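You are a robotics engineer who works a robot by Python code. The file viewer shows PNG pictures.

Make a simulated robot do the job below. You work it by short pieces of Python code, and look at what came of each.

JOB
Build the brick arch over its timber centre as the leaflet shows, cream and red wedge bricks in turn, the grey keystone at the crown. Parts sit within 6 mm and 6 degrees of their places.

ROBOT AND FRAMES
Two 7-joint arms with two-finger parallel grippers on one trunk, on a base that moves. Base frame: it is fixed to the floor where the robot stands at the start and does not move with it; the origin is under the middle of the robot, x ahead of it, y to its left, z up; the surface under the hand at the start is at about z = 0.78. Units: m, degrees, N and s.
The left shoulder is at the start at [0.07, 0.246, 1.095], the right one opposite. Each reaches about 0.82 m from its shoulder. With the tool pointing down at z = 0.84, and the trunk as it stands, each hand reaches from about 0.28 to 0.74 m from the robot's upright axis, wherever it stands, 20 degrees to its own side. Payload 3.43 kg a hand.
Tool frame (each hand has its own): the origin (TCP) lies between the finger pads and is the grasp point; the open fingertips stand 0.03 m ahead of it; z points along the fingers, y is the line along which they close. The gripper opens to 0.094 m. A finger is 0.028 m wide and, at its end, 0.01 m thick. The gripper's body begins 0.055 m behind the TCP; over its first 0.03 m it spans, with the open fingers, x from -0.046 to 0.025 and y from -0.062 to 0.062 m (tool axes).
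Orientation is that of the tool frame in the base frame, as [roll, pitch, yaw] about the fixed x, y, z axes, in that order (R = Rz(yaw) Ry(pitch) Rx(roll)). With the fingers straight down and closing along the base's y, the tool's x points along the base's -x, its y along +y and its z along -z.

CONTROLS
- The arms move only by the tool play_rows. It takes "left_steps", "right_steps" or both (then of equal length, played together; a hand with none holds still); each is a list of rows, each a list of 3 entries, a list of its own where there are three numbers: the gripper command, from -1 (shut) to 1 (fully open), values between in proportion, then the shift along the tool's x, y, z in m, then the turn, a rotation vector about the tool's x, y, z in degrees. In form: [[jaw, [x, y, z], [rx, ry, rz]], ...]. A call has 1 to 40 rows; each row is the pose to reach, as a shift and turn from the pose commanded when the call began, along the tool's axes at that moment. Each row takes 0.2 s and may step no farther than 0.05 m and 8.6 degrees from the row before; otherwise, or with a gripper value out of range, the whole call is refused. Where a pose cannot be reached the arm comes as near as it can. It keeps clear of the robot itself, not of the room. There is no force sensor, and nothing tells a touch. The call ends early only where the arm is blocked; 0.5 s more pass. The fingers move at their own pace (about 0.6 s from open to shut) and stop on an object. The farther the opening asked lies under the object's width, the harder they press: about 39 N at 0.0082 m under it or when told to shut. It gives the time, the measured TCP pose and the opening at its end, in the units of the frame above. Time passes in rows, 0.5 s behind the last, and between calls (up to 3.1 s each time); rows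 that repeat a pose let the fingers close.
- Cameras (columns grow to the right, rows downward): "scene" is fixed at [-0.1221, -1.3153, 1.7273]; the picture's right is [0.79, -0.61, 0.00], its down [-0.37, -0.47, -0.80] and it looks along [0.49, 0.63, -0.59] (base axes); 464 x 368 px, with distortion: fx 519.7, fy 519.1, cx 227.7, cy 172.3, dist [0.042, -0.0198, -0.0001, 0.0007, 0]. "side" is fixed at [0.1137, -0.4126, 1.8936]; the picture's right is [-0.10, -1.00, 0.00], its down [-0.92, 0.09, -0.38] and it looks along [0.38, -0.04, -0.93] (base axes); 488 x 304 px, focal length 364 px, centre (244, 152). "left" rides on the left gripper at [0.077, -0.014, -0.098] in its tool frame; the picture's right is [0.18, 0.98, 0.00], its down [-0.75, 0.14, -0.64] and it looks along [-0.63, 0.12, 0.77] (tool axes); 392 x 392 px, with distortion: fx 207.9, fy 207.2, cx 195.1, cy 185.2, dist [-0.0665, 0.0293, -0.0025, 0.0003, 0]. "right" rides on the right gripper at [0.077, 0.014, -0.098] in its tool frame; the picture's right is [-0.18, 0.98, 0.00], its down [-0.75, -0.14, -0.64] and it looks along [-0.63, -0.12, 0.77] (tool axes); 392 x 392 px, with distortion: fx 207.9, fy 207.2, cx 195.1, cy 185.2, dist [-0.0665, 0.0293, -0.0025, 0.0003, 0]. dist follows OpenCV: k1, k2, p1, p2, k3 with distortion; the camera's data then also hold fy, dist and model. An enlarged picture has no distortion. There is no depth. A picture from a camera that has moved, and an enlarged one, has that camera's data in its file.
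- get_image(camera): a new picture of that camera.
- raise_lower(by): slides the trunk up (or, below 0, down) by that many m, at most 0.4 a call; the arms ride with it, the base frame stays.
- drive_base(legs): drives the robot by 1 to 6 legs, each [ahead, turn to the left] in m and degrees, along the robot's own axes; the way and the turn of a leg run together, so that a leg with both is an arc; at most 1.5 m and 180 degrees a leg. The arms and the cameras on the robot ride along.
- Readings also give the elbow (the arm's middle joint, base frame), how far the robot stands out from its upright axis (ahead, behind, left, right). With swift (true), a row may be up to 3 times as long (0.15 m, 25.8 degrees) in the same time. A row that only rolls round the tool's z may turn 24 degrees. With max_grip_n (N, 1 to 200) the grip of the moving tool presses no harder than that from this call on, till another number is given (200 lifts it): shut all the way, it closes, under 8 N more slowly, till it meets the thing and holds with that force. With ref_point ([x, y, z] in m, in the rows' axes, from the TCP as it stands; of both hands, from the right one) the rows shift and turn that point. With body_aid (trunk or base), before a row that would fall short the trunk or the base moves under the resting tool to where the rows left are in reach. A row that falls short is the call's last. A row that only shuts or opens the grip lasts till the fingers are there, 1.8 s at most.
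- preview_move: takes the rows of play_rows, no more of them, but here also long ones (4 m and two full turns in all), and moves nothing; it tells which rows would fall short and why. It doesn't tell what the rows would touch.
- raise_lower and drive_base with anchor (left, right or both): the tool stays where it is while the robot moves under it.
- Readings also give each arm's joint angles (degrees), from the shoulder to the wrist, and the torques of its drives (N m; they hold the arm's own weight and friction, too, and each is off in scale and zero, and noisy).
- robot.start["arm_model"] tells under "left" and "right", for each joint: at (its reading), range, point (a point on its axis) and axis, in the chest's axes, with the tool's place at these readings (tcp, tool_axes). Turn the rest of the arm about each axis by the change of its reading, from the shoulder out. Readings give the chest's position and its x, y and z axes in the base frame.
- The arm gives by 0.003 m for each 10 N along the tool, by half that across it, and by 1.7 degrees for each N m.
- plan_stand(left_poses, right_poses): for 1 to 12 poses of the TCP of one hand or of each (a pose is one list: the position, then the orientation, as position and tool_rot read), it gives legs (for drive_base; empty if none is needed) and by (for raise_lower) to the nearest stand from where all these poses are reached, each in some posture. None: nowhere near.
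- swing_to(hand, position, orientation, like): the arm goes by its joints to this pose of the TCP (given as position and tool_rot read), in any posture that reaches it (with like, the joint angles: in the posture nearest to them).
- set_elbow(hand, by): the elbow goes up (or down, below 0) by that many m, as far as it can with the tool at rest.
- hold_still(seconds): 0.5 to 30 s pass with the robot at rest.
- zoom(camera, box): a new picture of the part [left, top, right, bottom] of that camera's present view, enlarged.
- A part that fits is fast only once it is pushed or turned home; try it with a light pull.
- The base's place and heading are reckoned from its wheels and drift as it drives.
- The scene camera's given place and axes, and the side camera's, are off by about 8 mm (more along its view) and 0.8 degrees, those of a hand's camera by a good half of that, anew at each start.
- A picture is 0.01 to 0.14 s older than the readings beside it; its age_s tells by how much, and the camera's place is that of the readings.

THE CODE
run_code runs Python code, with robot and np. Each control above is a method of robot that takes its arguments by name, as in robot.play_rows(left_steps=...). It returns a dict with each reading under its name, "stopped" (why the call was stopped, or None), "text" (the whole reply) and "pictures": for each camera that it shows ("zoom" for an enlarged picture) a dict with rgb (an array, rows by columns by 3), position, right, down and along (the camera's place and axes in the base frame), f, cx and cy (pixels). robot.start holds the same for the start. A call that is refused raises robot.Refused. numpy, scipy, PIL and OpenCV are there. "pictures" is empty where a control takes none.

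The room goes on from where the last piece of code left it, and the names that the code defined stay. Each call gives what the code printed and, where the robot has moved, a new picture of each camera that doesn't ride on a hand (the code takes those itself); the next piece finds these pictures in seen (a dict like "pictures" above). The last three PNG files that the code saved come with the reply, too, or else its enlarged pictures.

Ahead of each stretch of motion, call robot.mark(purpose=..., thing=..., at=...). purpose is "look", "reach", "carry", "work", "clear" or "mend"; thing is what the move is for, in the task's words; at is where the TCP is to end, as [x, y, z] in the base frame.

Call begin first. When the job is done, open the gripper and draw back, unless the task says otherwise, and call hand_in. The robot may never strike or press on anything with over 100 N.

Request:
begin()

```text
The code runs in /workdir/runs/start0.
clock: 0.0
left_position: [0.5663, -0.0422, 1.1354]
left_tool_rot: [180.0, 0.0, 180.0]
left_width: 0.0941
left_joint angles: [128.3, -18.2, 40.2, 29.2, 21.5, -123.2, 78.2]
left_joint torques: [16.12, 6.1, 1.31, -7.47, 0.09, -0.17, -0.13]
left_elbow: [0.2951, 0.1398, 1.246]
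right_position: [0.3391, -0.4786, 1.0757]
right_tool_rot: [-179.9, 0.0, 180.0]
right_width: 0.094
right_joint angles: [169.6, -7.4, -47.8, 113.3, 35.8, -77.7, -30.8]
right_joint torques: [8.01, -4.43, -2.11, -6.73, 0.07, 0.0, 0.0]
right_elbow: [0.1419, -0.2314, 1.3752]
trunk travel left (down, up): [-0.675, 0.165]
robot x, y, heading: [0.0012, -0.0017, -0.0]
stands out: [0.619, 0.272, 0.315, 0.541]
chest position: [0.002, -0.0001, 1.0955]
chest axes: [[1.0, 0.0, -0.0001], [0.0, 1.0, 0.0002], [0.0001, -0.0002, 1.0]]
at 0 s; pictures: scene, side
```

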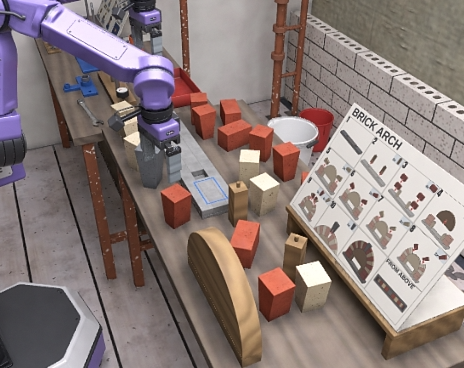

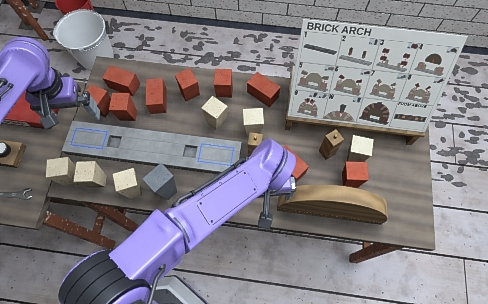

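```python
from PIL import Image
import json
print(robot.start.keys())
print(robot.start['text'])
def save(p,name,scale=1):
    im=Image.fromarray(np.asarray(p['rgb']).astype(np.uint8))
    if scale!=1: im=im.resize((int(im.width*scale),int(im.height*scale)),Image.LANCZOS)
    im.save(name)
r=robot.zoom(camera='side',box=[285,10,470,140])
print(r['text'])
p=r['pictures']['zoom']; print(p['rgb'].shape, {k:v for k,v in p.items() if k!='rgb'})
save(p,'z1.png')
r=robot.zoom(camera='scene',box=[285,95,464,335])
save(r['pictures']['zoom'],'z2.png')
```

```text
dict_keys(['stopped', 'text', 'clock', 'left_position', 'left_tool_rot', 'left_width', 'left_joint angles', 'left_joint torques', 'left_elbow', 'right_position', 'right_tool_rot', 'right_width', 'right_joint angles', 'right_joint torques', 'right_elbow', 'trunk travel left (down, up)', 'robot x, y, heading', 'stands out', 'chest position', 'chest axes', 'pictures', 'arm_model'])
clock: 0.0
left_position: [0.5663, -0.0422, 1.1354]
left_tool_rot: [180.0, 0.0, 180.0]
left_width: 0.0941
left_joint angles: [128.3, -18.2, 40.2, 29.2, 21.5, -123.2, 78.2]
left_joint torques: [16.12, 6.1, 1.31, -7.47, 0.09, -0.17, -0.13]
left_elbow: [0.2951, 0.1398, 1.246]
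right_position: [0.3391, -0.4786, 1.0757]
right_tool_rot: [-179.9, 0.0, 180.0]
right_width: 0.094
right_joint angles: [169.6, -7.4, -47.8, 113.3, 35.8, -77.7, -30.8]
right_joint torques: [8.01, -4.43, -2.11, -6.73, 0.07, 0.0, 0.0]
right_elbow: [0.1419, -0.2314, 1.3752]
trunk travel left (down, up): [-0.675, 0.165]
robot x, y, heading: [0.0012, -0.0017, -0.0]
stands out: [0.619, 0.272, 0.315, 0.541]
chest position: [0.002, -0.0001, 1.0955]
chest axes: [[1.0, 0.0, -0.0001], [0.0, 1.0, 0.0002], [0.0001, -0.0002, 1.0]]
2.34 times; it has an f, cx and cy of its own
(304, 488, 3) {'position': array([ 0.1137, -0.4126,  1.8936]), 'right': array([-0.099 , -0.9951,  0.    ]), 'down': array([-0.9211,  0.0916, -0.3785]), 'along': array([ 0.3766, -0.0375, -0.9256]), 'f': 850.0, 'cx': -68.2, 'cy': 332.1, 'age_s': 0.094}
at 0 s; pictures: z1.png, z2.png
```

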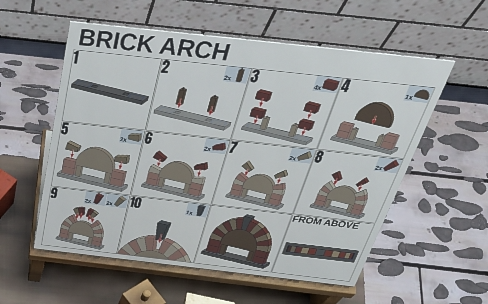

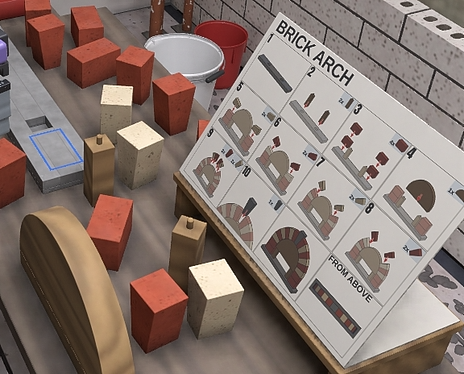

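```python
def zs(cam,box,name,scale=2):
    r=robot.zoom(camera=cam,box=box); p=r['pictures']['zoom']; save(p,name,scale); return p
zs('side',[295,33,376,83],'z1.png')
zs('side',[372,35,453,85],'z2.png')
zs('side',[292,65,373,115],'z3.png')
```

```text
at 0 s; pictures: z1.png, z2.png, z3.png
```

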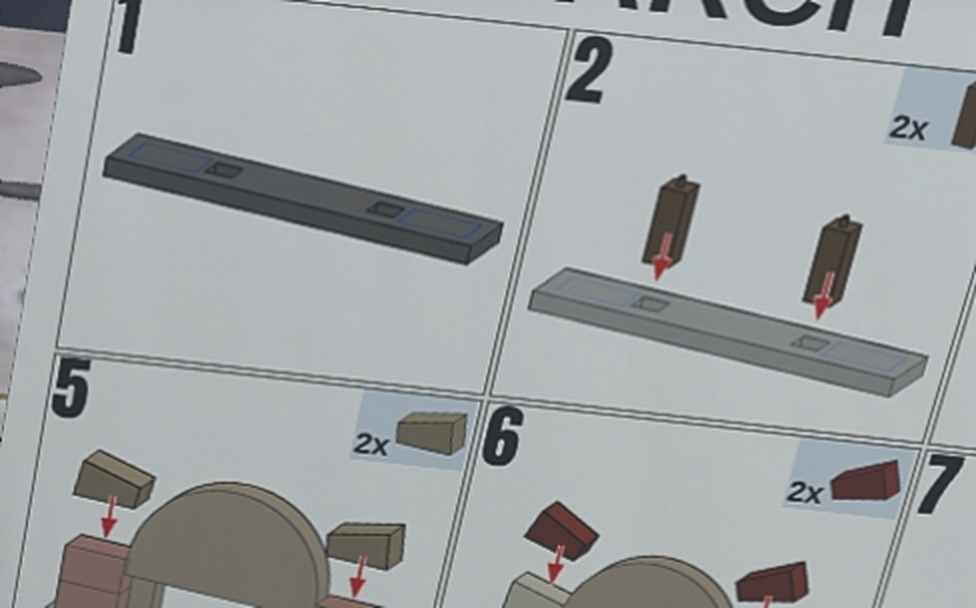

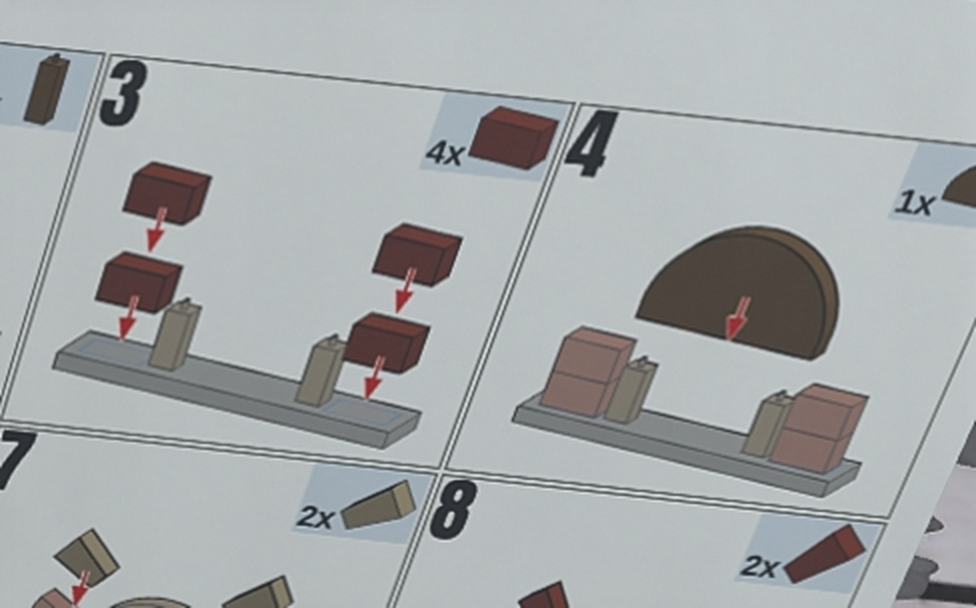

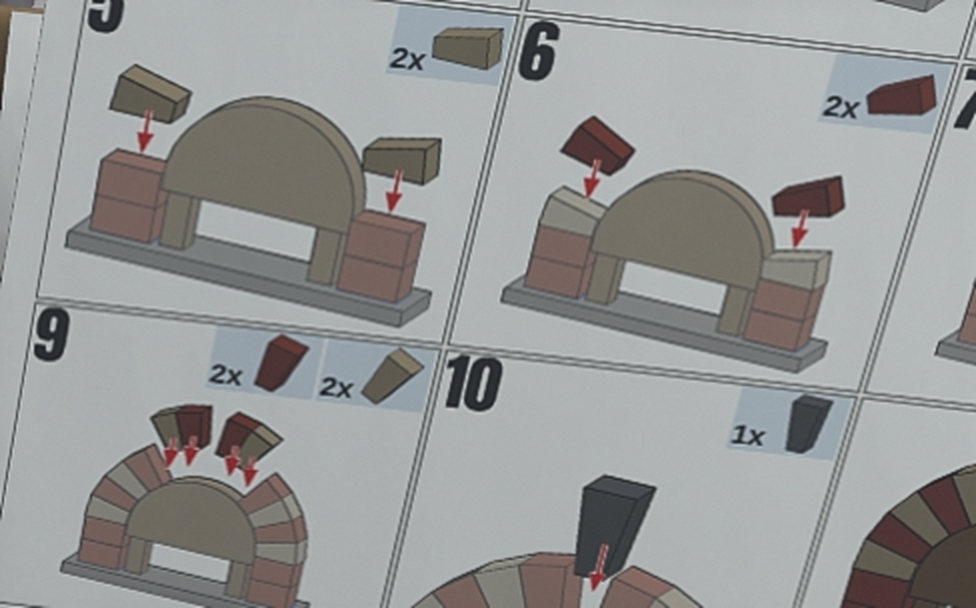

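```python
zs('side',[362,68,443,118],'z1.png')
zs('side',[290,84,371,134],'z2.png')
zs('side',[352,88,433,138],'z3.png')
```

```text
at 0 s; pictures: z1.png, z2.png, z3.png
```

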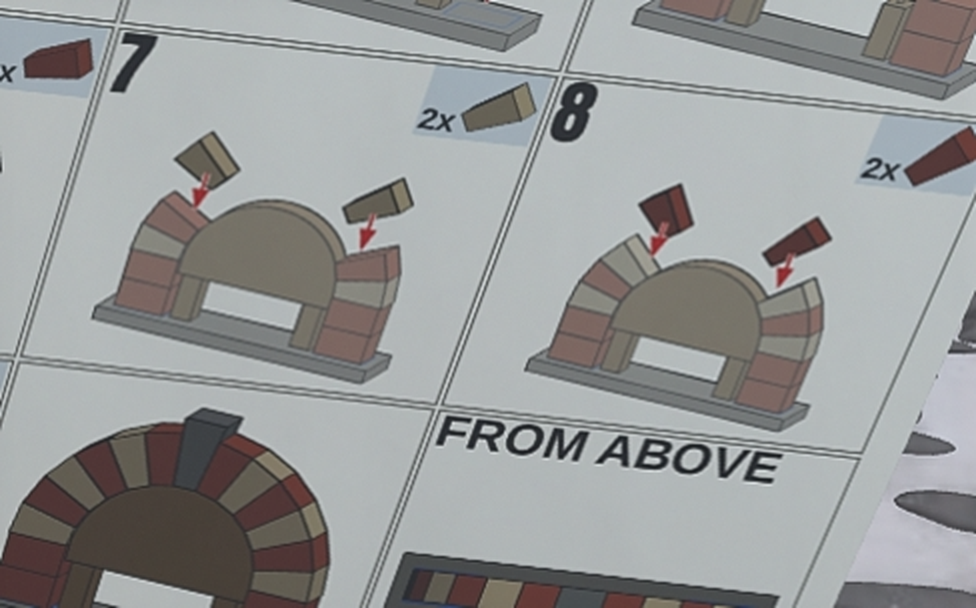

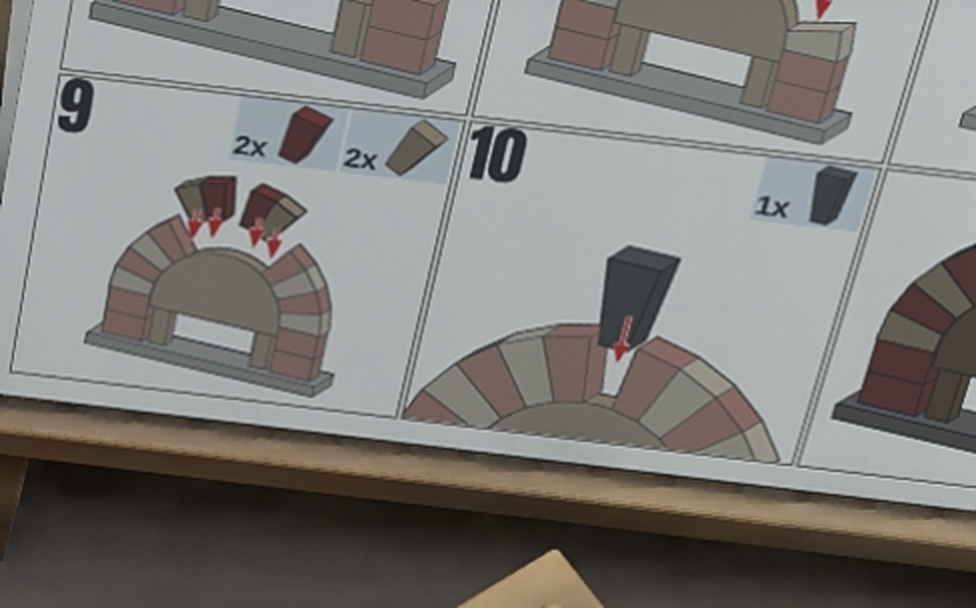

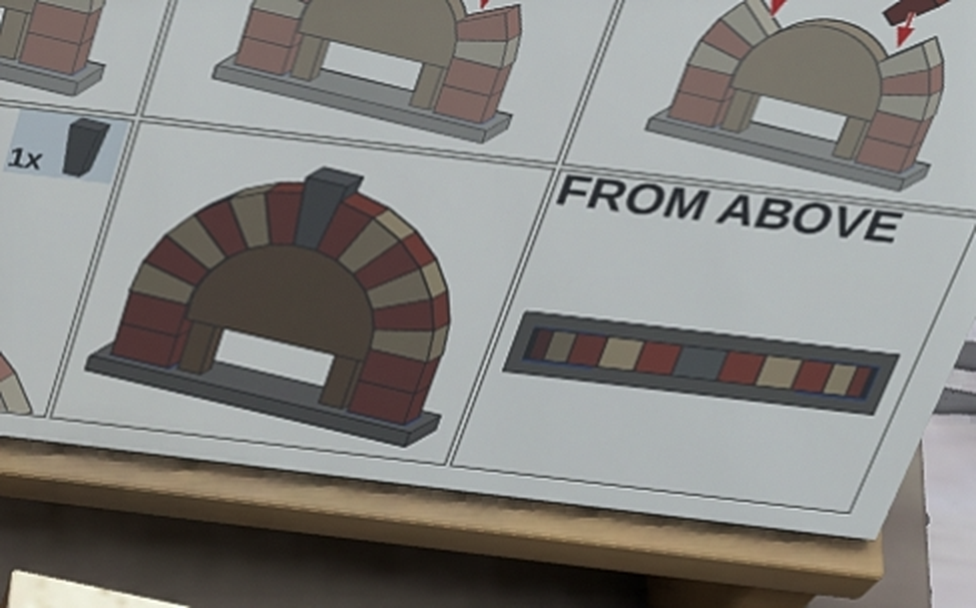

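```python
zs('side',[35,55,205,161],'z1.png',2.5)
zs('side',[150,55,320,161],'z2.png',2.5)
zs('side',[35,115,205,221],'z3.png',2.5)
```

```text
at 0 s; pictures: z1.png, z2.png, z3.png
```

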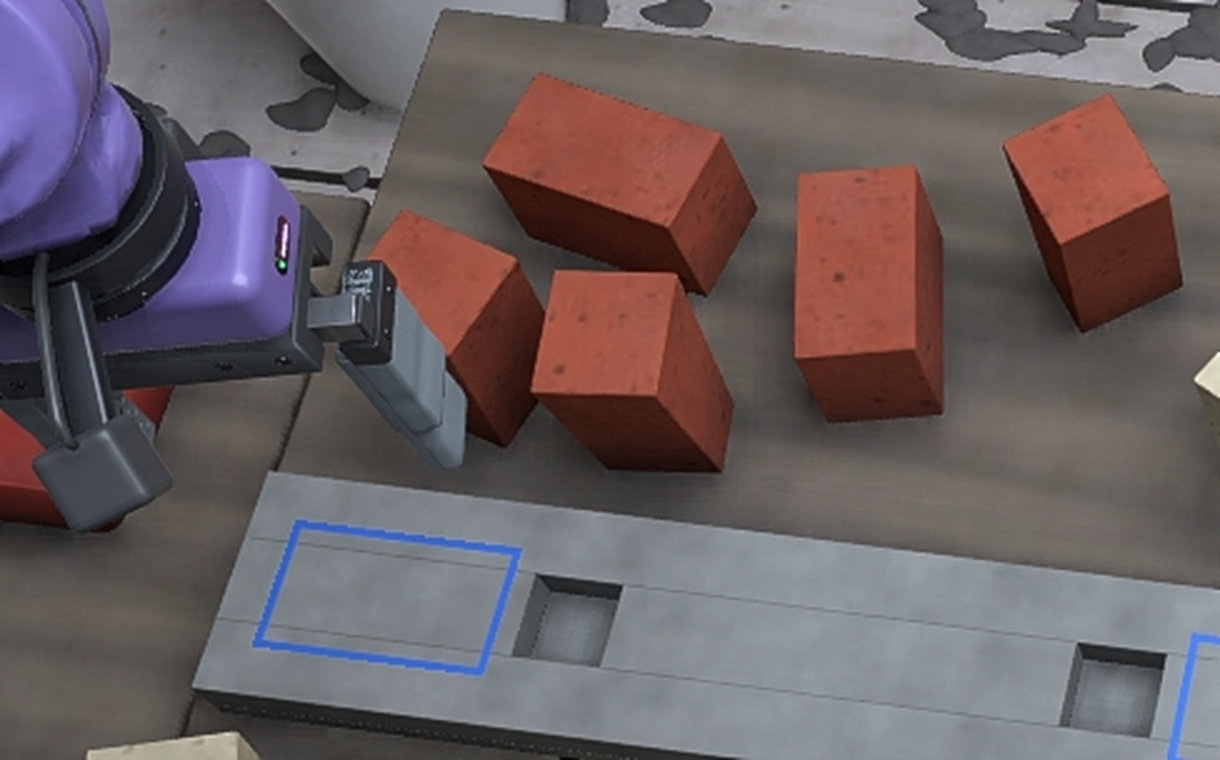

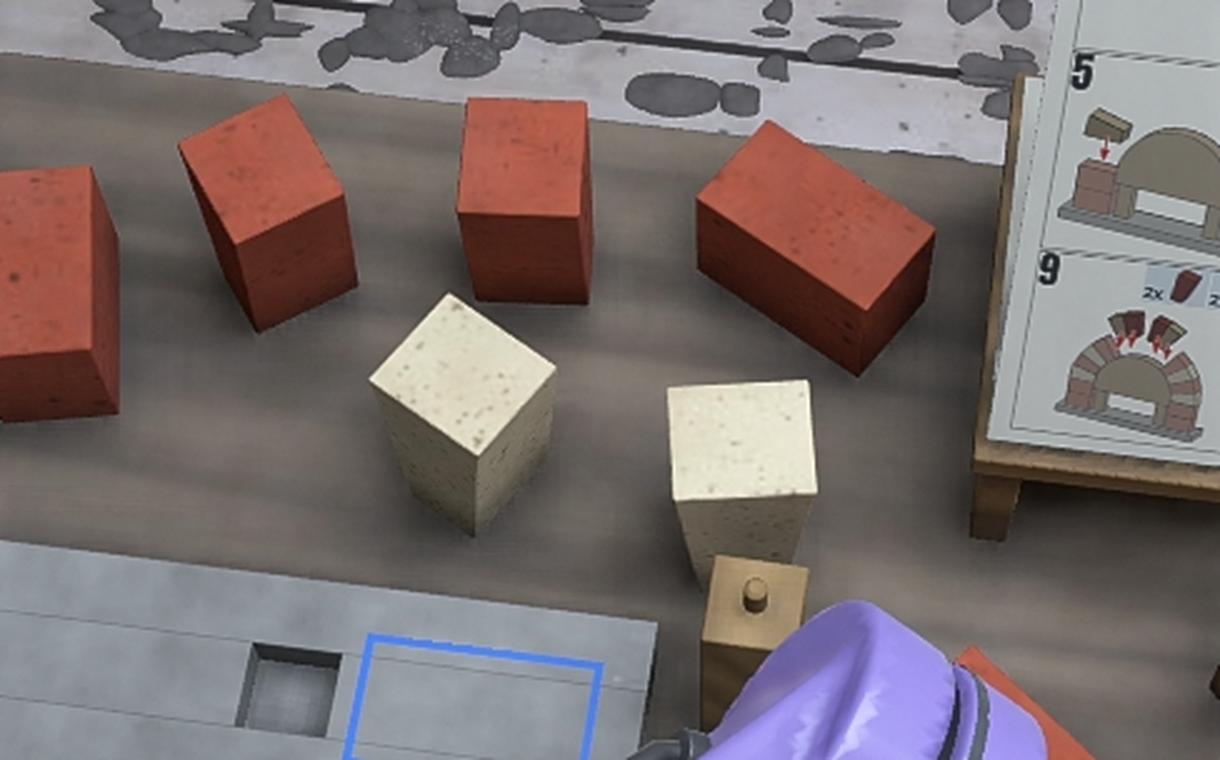

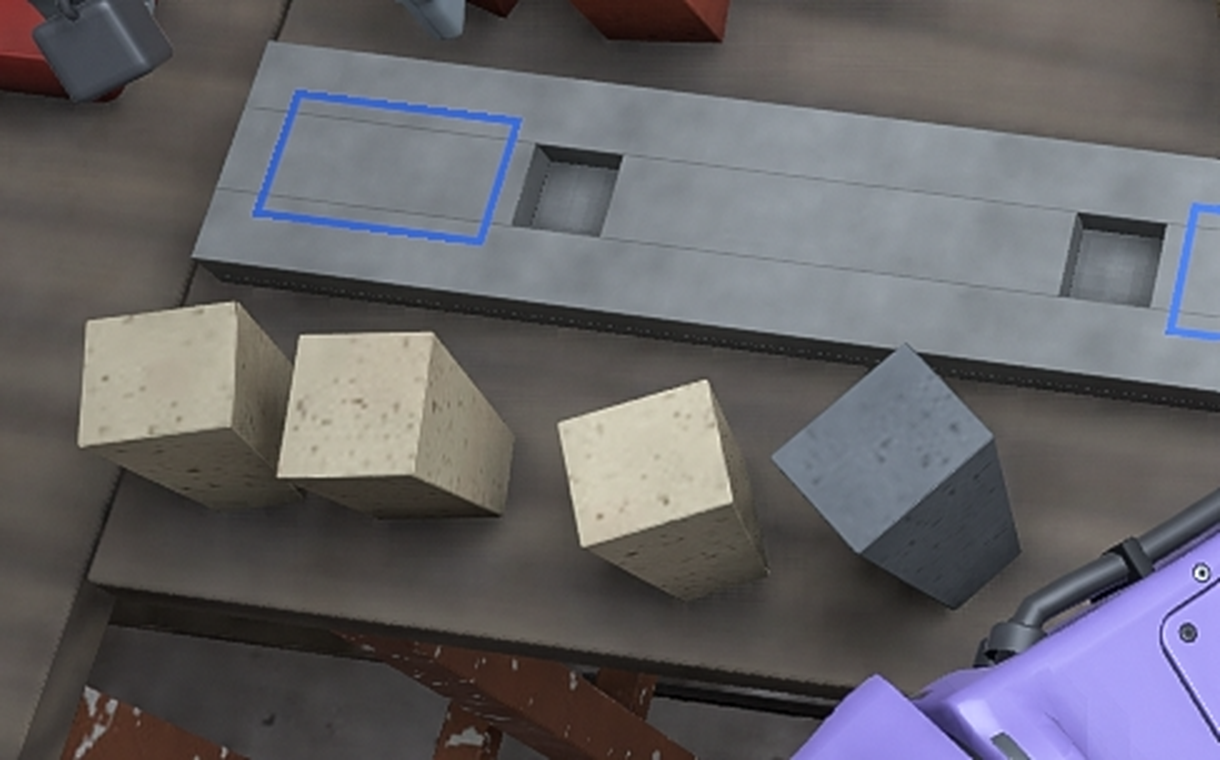

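```python
zs('side',[235,120,405,226],'z1.png',2.5)
zs('scene',[100,70,320,245],'z2.png',2.5)
zs('scene',[140,170,360,368],'z3.png',2.5)
```

```text
at 0 s; pictures: z1.png, z2.png, z3.png
```

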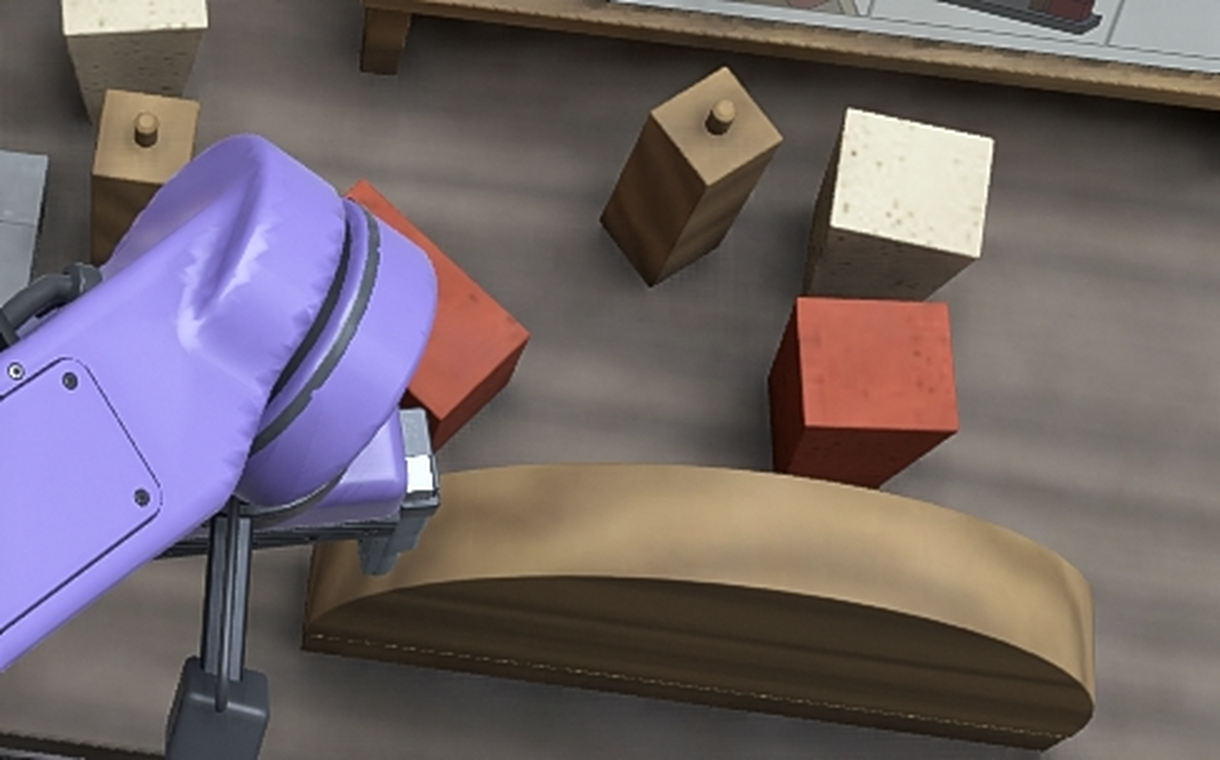

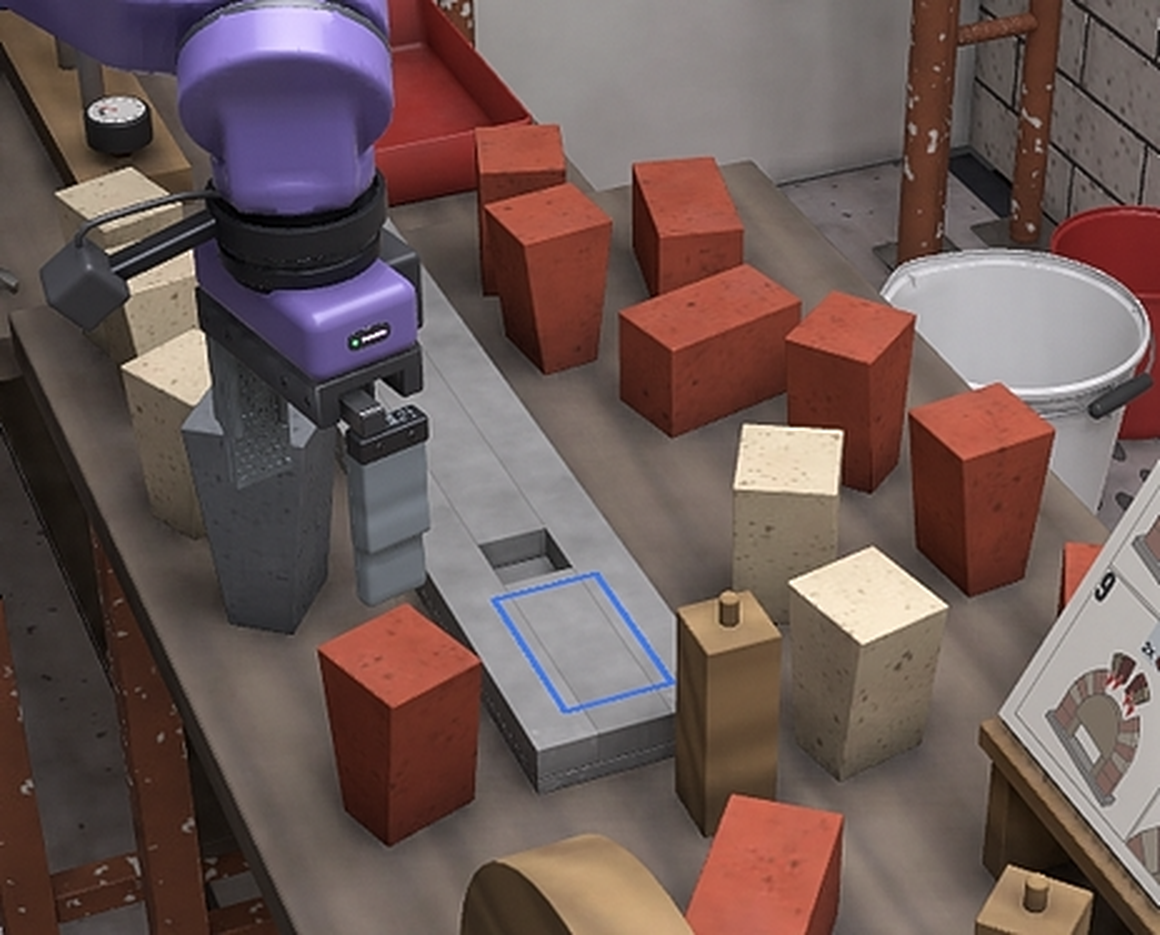

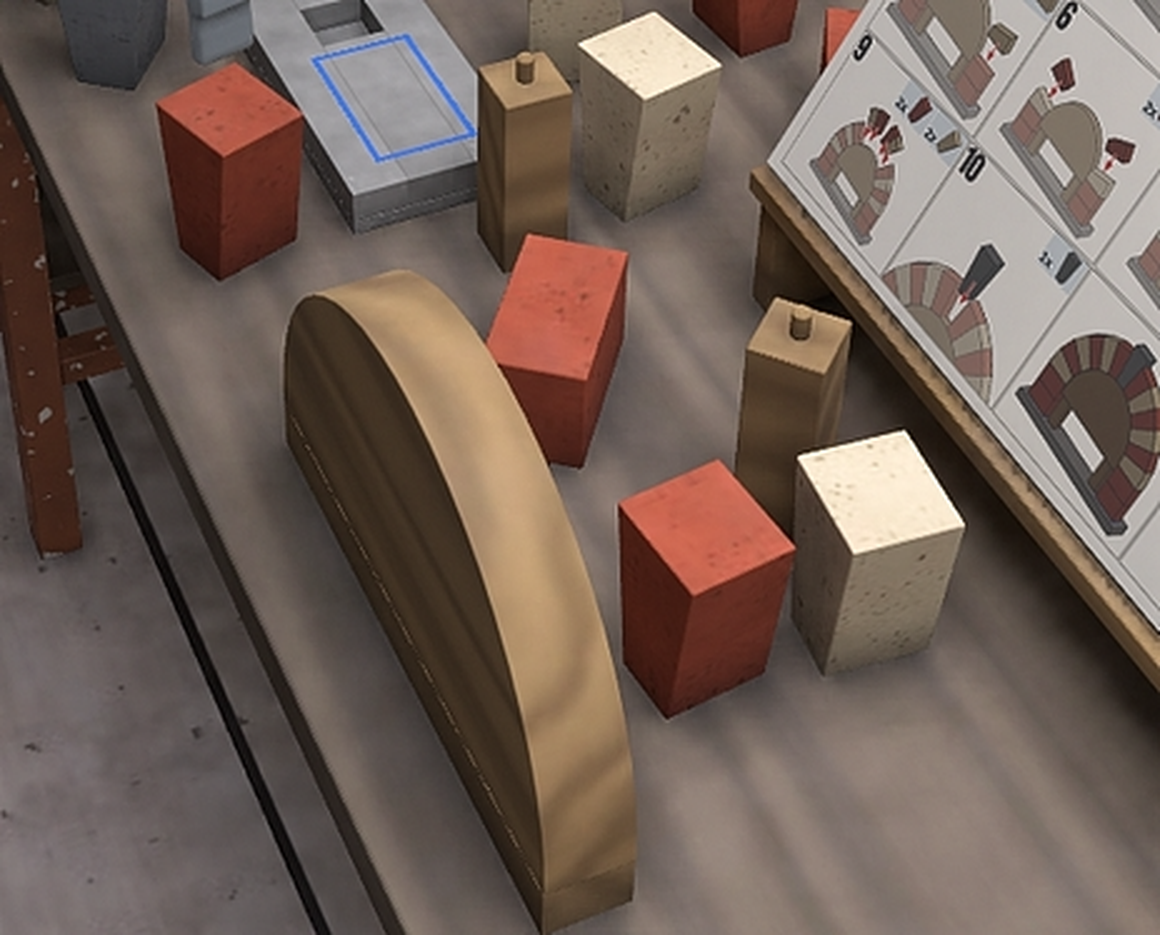

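```python
H0={}
for c in ['left','right']:
    r=robot.get_image(camera=c); p=r['pictures'][c]; H0[c]=p; save(p,c+'.png',2.5); print({k:v for k,v in p.items() if k!='rgb'})
print(json.dumps(robot.start['arm_model'],default=lambda a:np.asarray(a).tolist()))
```

```text
{'position': array([ 0.4907, -0.0579,  1.2324]), 'right': array([-1.843e-01,  9.829e-01, -7.000e-04]), 'down': array([0.753 , 0.1416, 0.6427]), 'along': array([ 0.6318,  0.118 , -0.7662]), 'f': 207.9, 'cx': 195.1, 'cy': 185.2, 'fy': 207.2, 'dist': array([-0.0665,  0.0293, -0.0025,  0.0003,  0.    ]), 'model': 'radial', 'age_s': 0.052}
{'position': array([ 0.2614, -0.4637,  1.174 ]), 'right': array([ 0.1848,  0.9828, -0.0011]), 'down': array([ 0.7539, -0.141 ,  0.6417]), 'along': array([ 0.6304, -0.1194, -0.767 ]), 'f': 207.9, 'cx': 195.1, 'cy': 185.2, 'fy': 207.2, 'dist': array([-0.0665,  0.0293, -0.0025,  0.0003,  0.    ]), 'model': 'radial', 'age_s': 0.047}
{"left": {"at": [128.32, -18.24, 40.21, 29.19, 21.47, -123.19, 78.21], "range": [[-66.0, 170.0], [-23.0, 147.0], [-147.0, 147.0], [2.0, 144.0], [-164.0, 164.0], [-164.0, 164.0], [-172.0, 172.0]], "point": [[0.0699, 0.1773, 0.0], [0.0699, 0.2465, 0.0], [0.1346, 0.2193, 0.0512], [0.2949, 0.1377, 0.1491], [0.3836, 0.0878, 0.1936], [0.5665, -0.0424, 0.2303], [0.5665, -0.0424, 0.1753]], "axis": [[0.0, -1.0, 0.0002], [-0.6202, 0.0001, 0.7844], [-0.745, 0.3129, -0.5891], [0.5879, 0.7253, -0.3583], [-0.8041, 0.5722, -0.161], [-0.848, -0.1769, 0.4996], [-0.0007, 0.0004, 1.0]], "slides": [false, false, false, false, false, false, false], "tcp": [0.5666, -0.0424, 0.0403], "tool_axes": [[-1.0, -0.0003, -0.0007], [-0.0003, 1.0, -0.0004], [0.0007, -0.0004, -1.0]]}, "right": {"at": [169.6, -7.39, -47.82, 113.26, 35.81, -77.66, -30.83], "range": [[-66.0, 170.0], [-23.0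, 147.0], [-147.0, 147.0], [2.0, 144.0], [-164.0, 164.0], [-164.0, 164.0], [-172.0, 172.0]], "point": [[0.0699, -0.1769, 0.0001], [0.0699, -0.2461, 0.0001], [0.0854, -0.2349, 0.0848], [0.1418, -0.2306, 0.2817], [0.2136, -0.3134, 0.2641], [0.3392, -0.4785, 0.1708], [0.3392, -0.4786, 0.1158]], "axis": [[0.0, -1.0, 0.0002], [0.9836, 0.0, -0.1804], [0.1789, 0.1288, 0.9754], [0.7133, 0.6658, -0.2187], [0.5519, -0.726, -0.4102], [-0.4437, -0.7436, -0.5002], [0.0001, -0.0001, -1.0]], "slides": [false, false, false, false, false, false, false], "tcp": [0.3392, -0.4786, -0.0192], "tool_axes": [[-1.0, 0.0, -0.0001], [0.0, 1.0, -0.0001], [0.0001, -0.0001, -1.0]]}}
at 0 s; pictures: left.png, right.png
```

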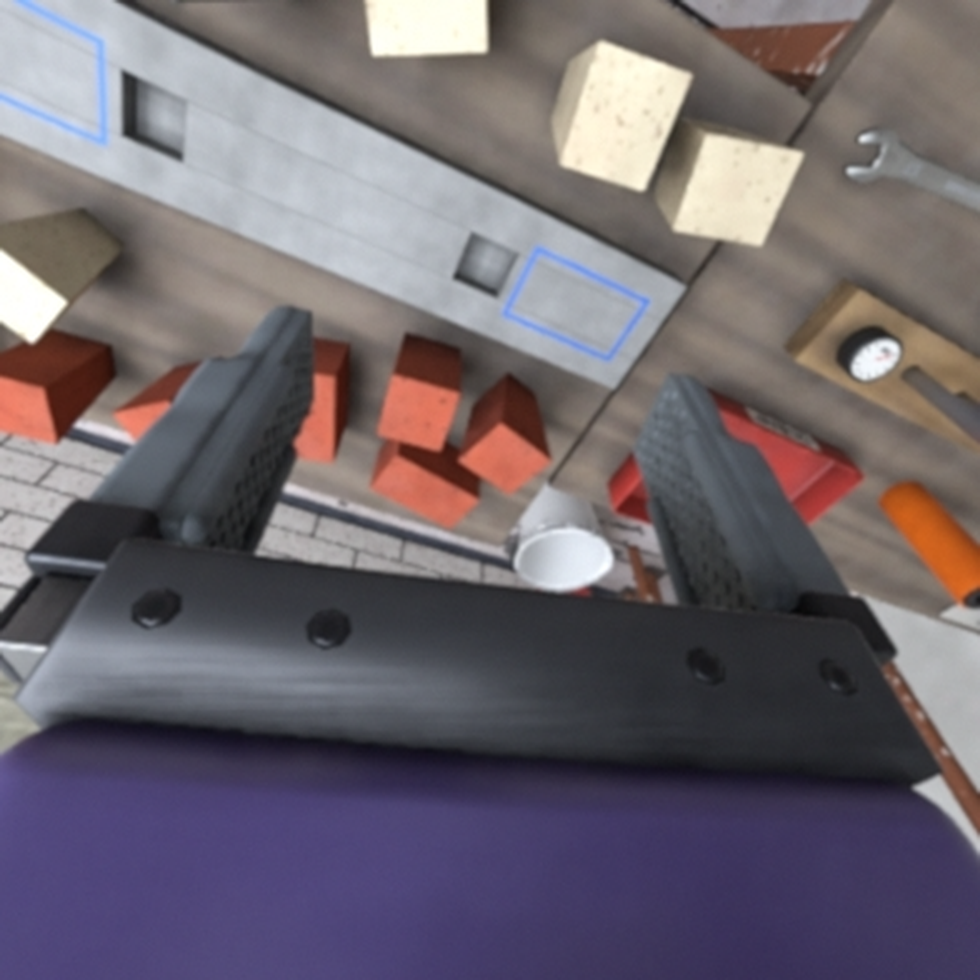

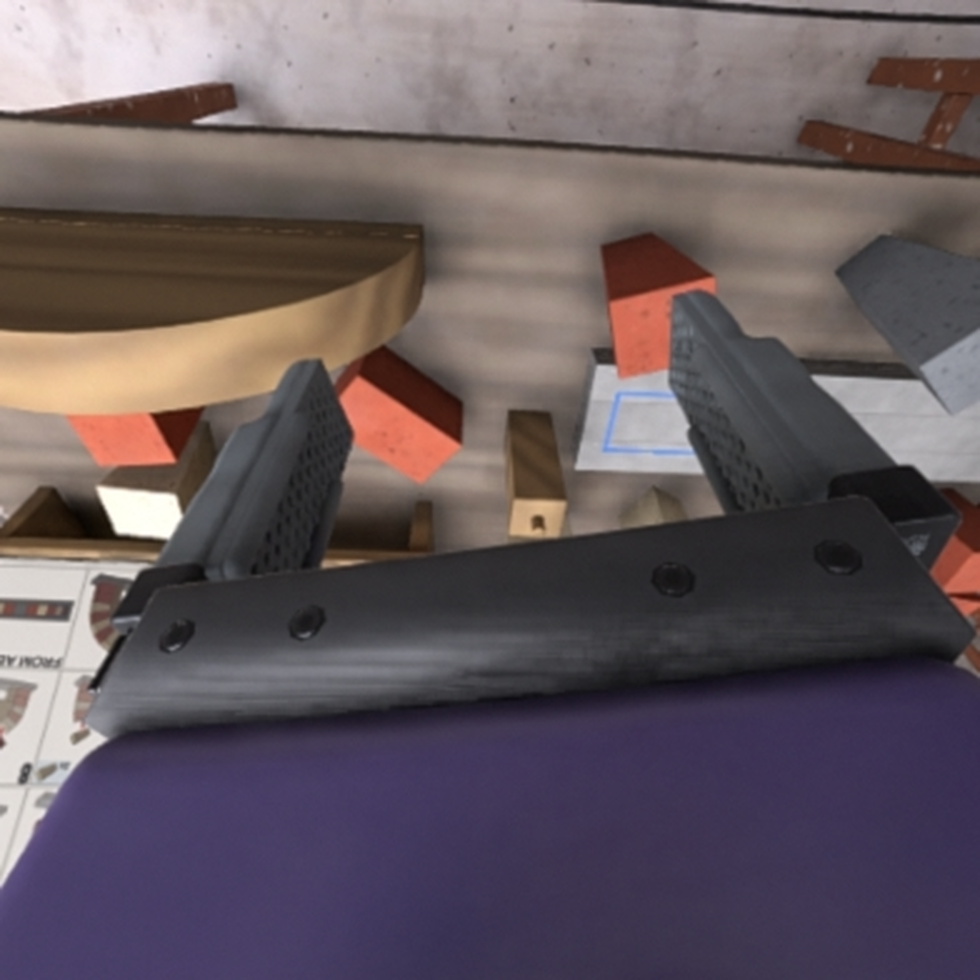

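```python
lib=r'''
import numpy as np, cv2, pickle, json
from PIL import Image, ImageDraw
from scipy.spatial.transform import Rotation as Rot
from scipy.optimize import least_squares
from scipy.ndimage import map_coordinates, gaussian_filter
np.set_printoptions(precision=4,suppress=True,linewidth=170)
SZ={'side':(488,304),'scene':(464,368),'left':(392,392),'right':(392,392)}
F0={'side':(364,244,152),'scene':(519.7,227.7,172.3),'left':(207.9,195.1,185.2),'right':(207.9,195.1,185.2)}
def mosaic(cam,box,s=4.0):
    W,H=SZ[cam]; f0,cx0,cy0=F0[cam]
    tw,th=W/s,H/s
    ow,oh=int((box[2]-box[0])*s),int((box[3]-box[1])*s)
    f=f0*s; cx=(cx0-box[0])*s; cy=(cy0-box[1])*s
    acc=np.zeros((oh,ow,3),np.float32); wt=np.zeros((oh,ow),np.float32)
    nx=max(1,int(np.ceil((box[2]-box[0]-tw)/(tw*0.85)))+1); ny=max(1,int(np.ceil((box[3]-box[1]-th)/(th*0.85)))+1)
    wy=np.minimum(np.arange(H)+0.5,H-0.5-np.arange(H)); wx=np.minimum(np.arange(W)+0.5,W-0.5-np.arange(W))
    w0=np.clip(np.minimum.outer(wy,wx)-2,0.001,20).astype(np.float32)
    for y in np.linspace(box[1],max(box[1],box[3]-th),ny):
        for x in np.linspace(box[0],max(box[0],box[2]-tw),nx):
            x=min(x,W-tw); y=min(y,H-th)
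            p=robot.zoom(camera=cam,box=[float(x),float(y),float(x+tw),float(y+th)])['pictures']['zoom']
            k=f/p['f']
            # pixel centres at integer+0.5 are treated as in the pictures' own convention
            M=np.array([[k,0,cx-k*p['cx']],[0,k,cy-k*p['cy']]])
            im=cv2.warpAffine(np.asarray(p['rgb']).astype(np.float32),M,(ow,oh),flags=cv2.INTER_CUBIC,borderMode=cv2.BORDER_REPLICATE)
            w=cv2.warpAffine(w0,M,(ow,oh),flags=cv2.INTER_LINEAR)
            acc+=im*w[...,None]; wt+=w
    rgb=np.clip(acc/np.maximum(wt,1e-6)[...,None],0,255).astype(np.uint8)
    R=np.array([p['right'],p['down'],p['along']]).T
    R=Rot.from_matrix(R).as_matrix()
    return dict(cam=cam,rgb=rgb,f=f,cx=cx,cy=cy,pos=np.array(p['position']),R=R)
'''
open('lib1.py','w').write(lib); exec(lib)
import time
t=time.time()
Vside=mosaic('side',[30,40,450,260],5)
Vscene=mosaic('scene',[100,70,350,368],5)
print(time.time()-t)
Vl=mosaic('left',[0,0,392,240],4)
Vr=mosaic('right',[0,30,392,250],4)
print(time.time()-t)
for v,n in [(Vside,'a'),(Vscene,'b'),(Vl,'c'),(Vr,'d')]:
    Image.fromarray(v['rgb']).save('m_'+n+'.png'); print(v['rgb'].shape)
pickle.dump([Vside,Vscene,Vl,Vr],open('views0.pkl','wb'))
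import os; print(os.getcwd())
```

```text
22.926596879959106
34.99562883377075
(1100, 2100, 3)
(1490, 1250, 3)
(960, 1568, 3)
(880, 1568, 3)
/workdir/runs/start0
at 0 s; pictures: m_b.png, m_c.png, m_d.png
```

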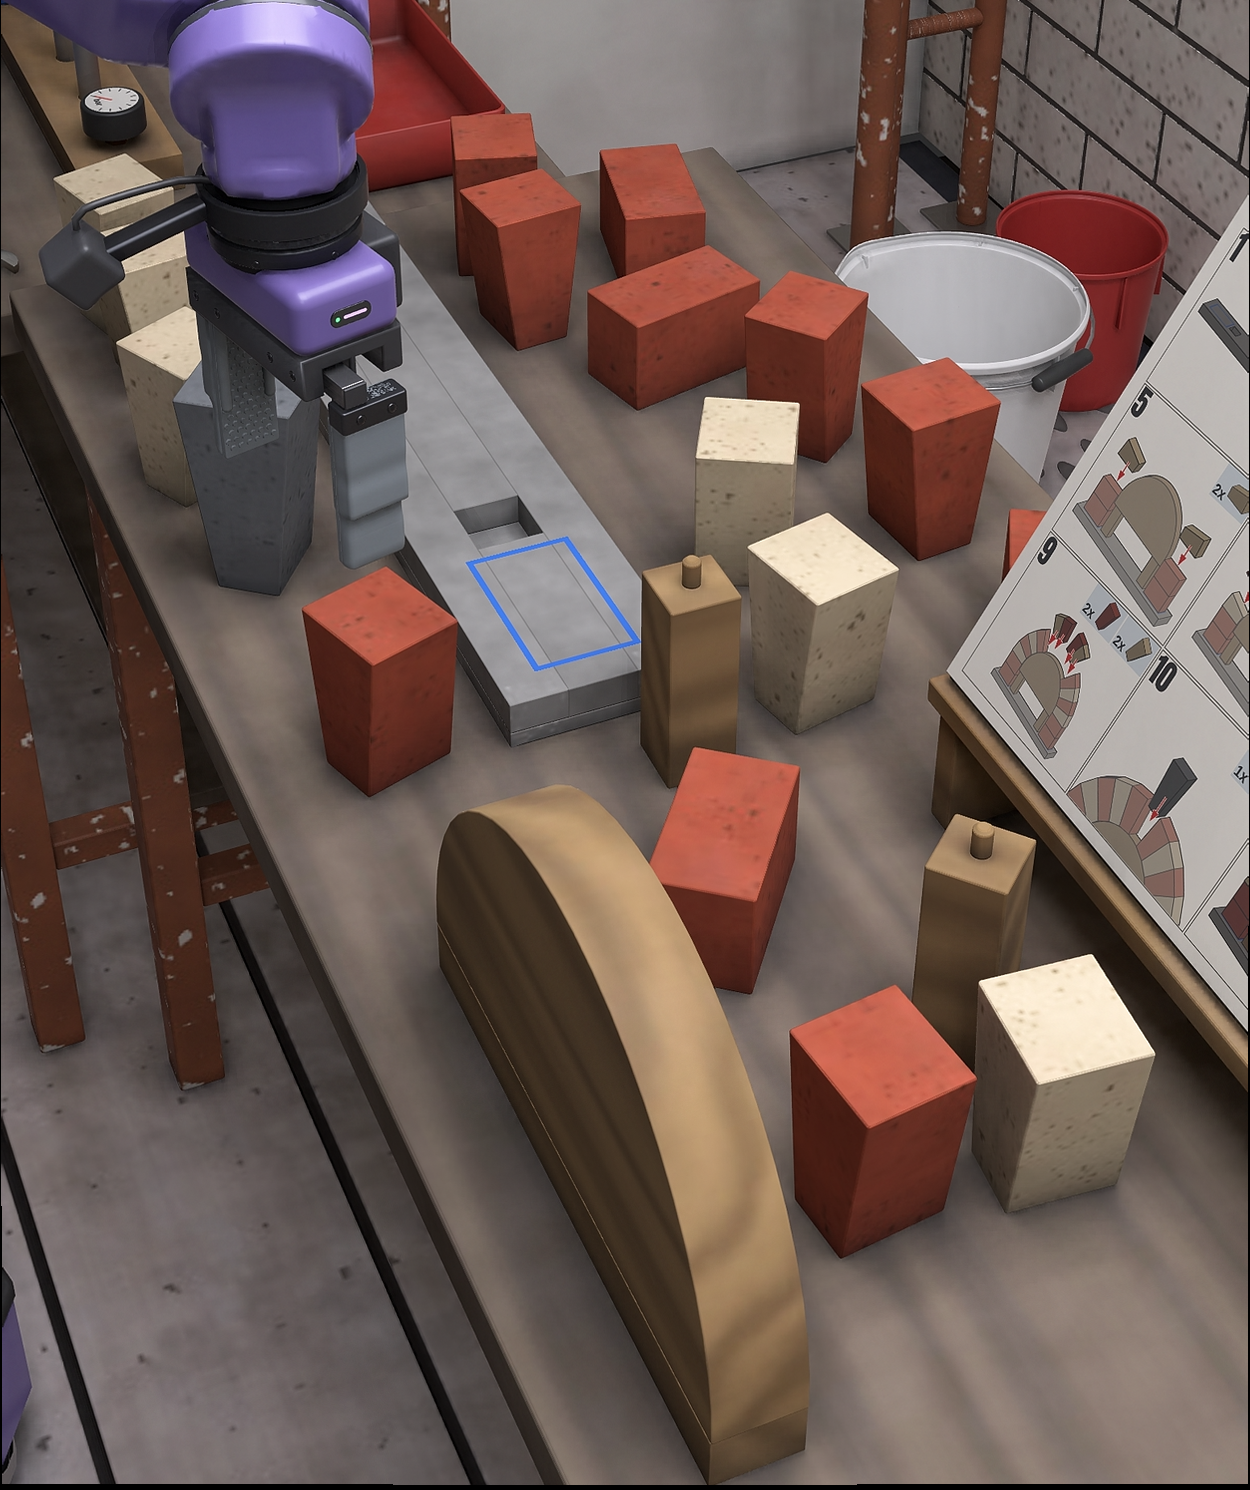

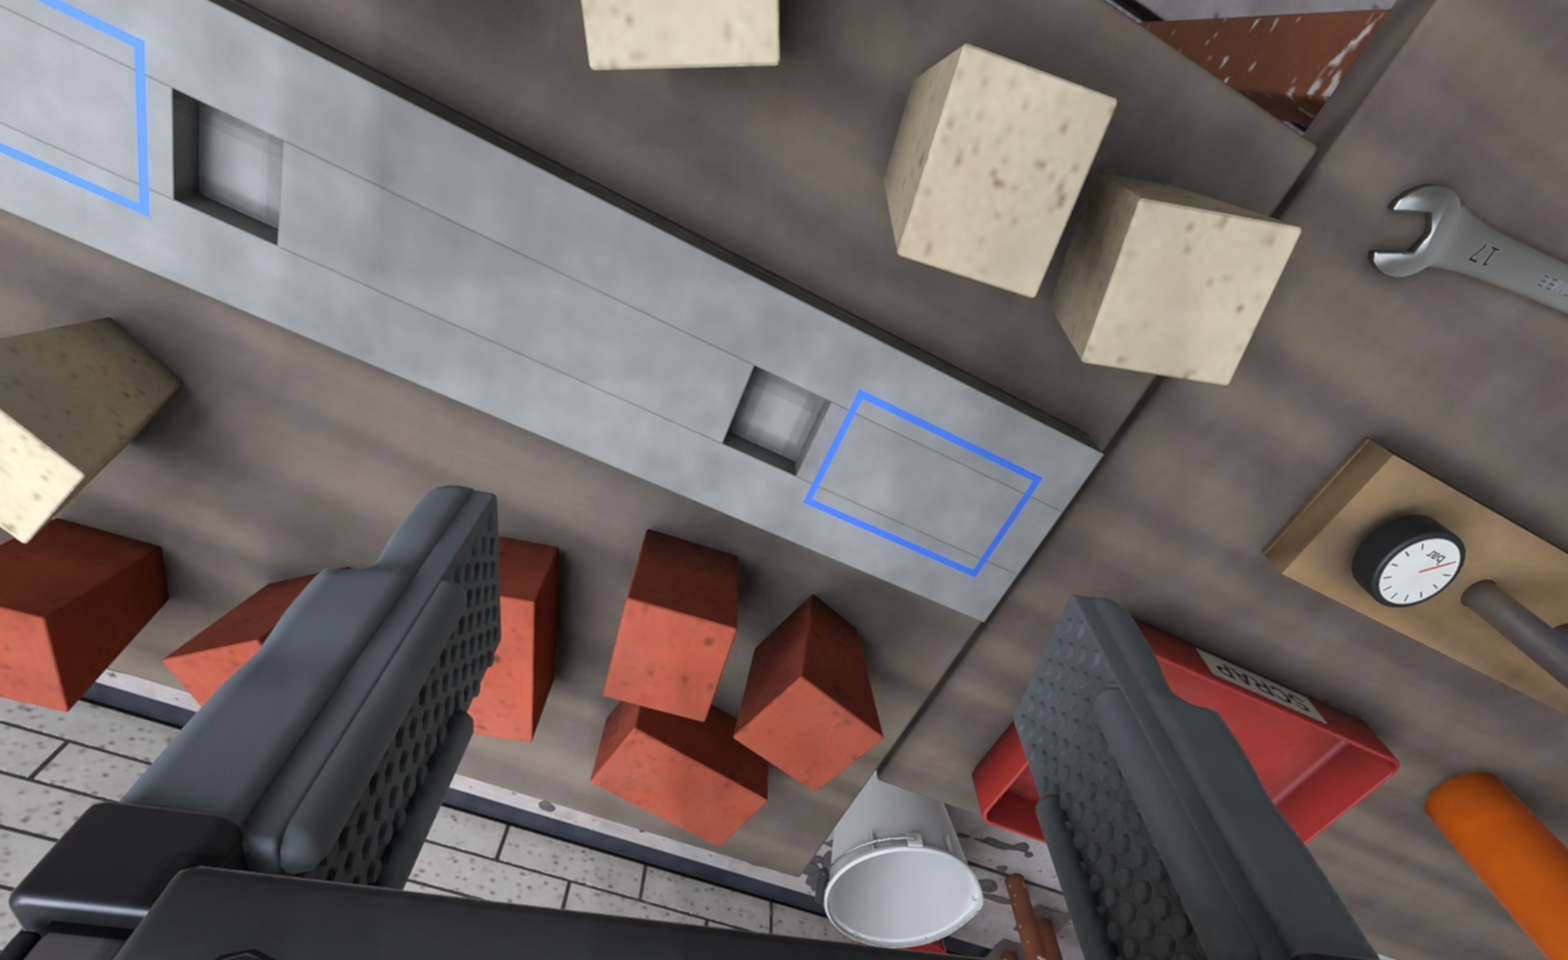

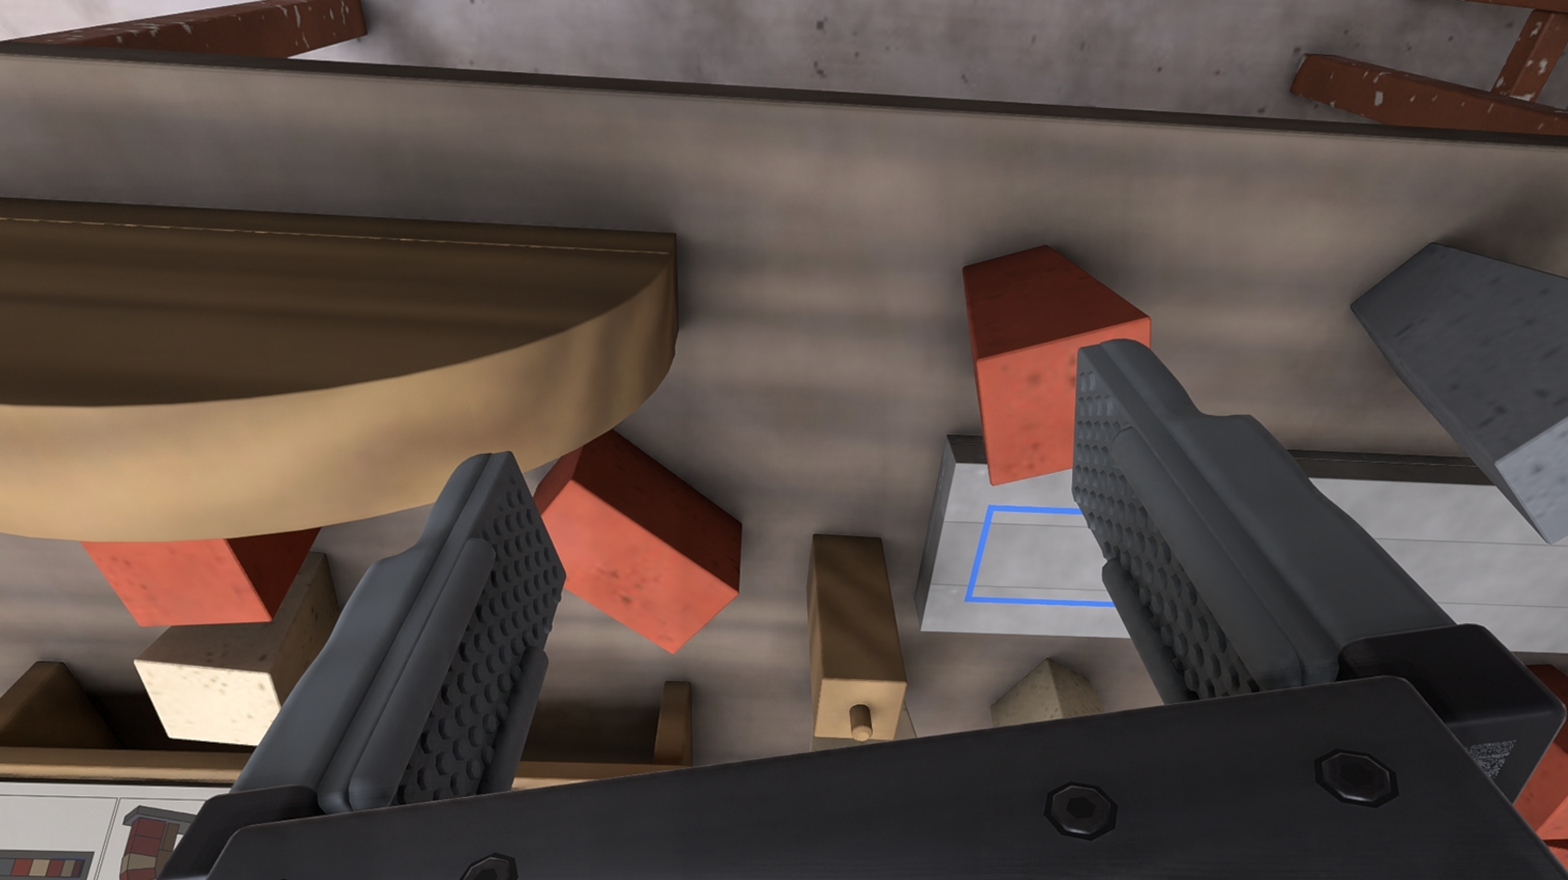

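```python
Image.fromarray(Vside['rgb'][:, :1300]).save('a1.png')
Image.fromarray(Vside['rgb'][:, 1000:]).save('a2.png')
```

```text
at 0 s; pictures: a1.png, a2.png
```

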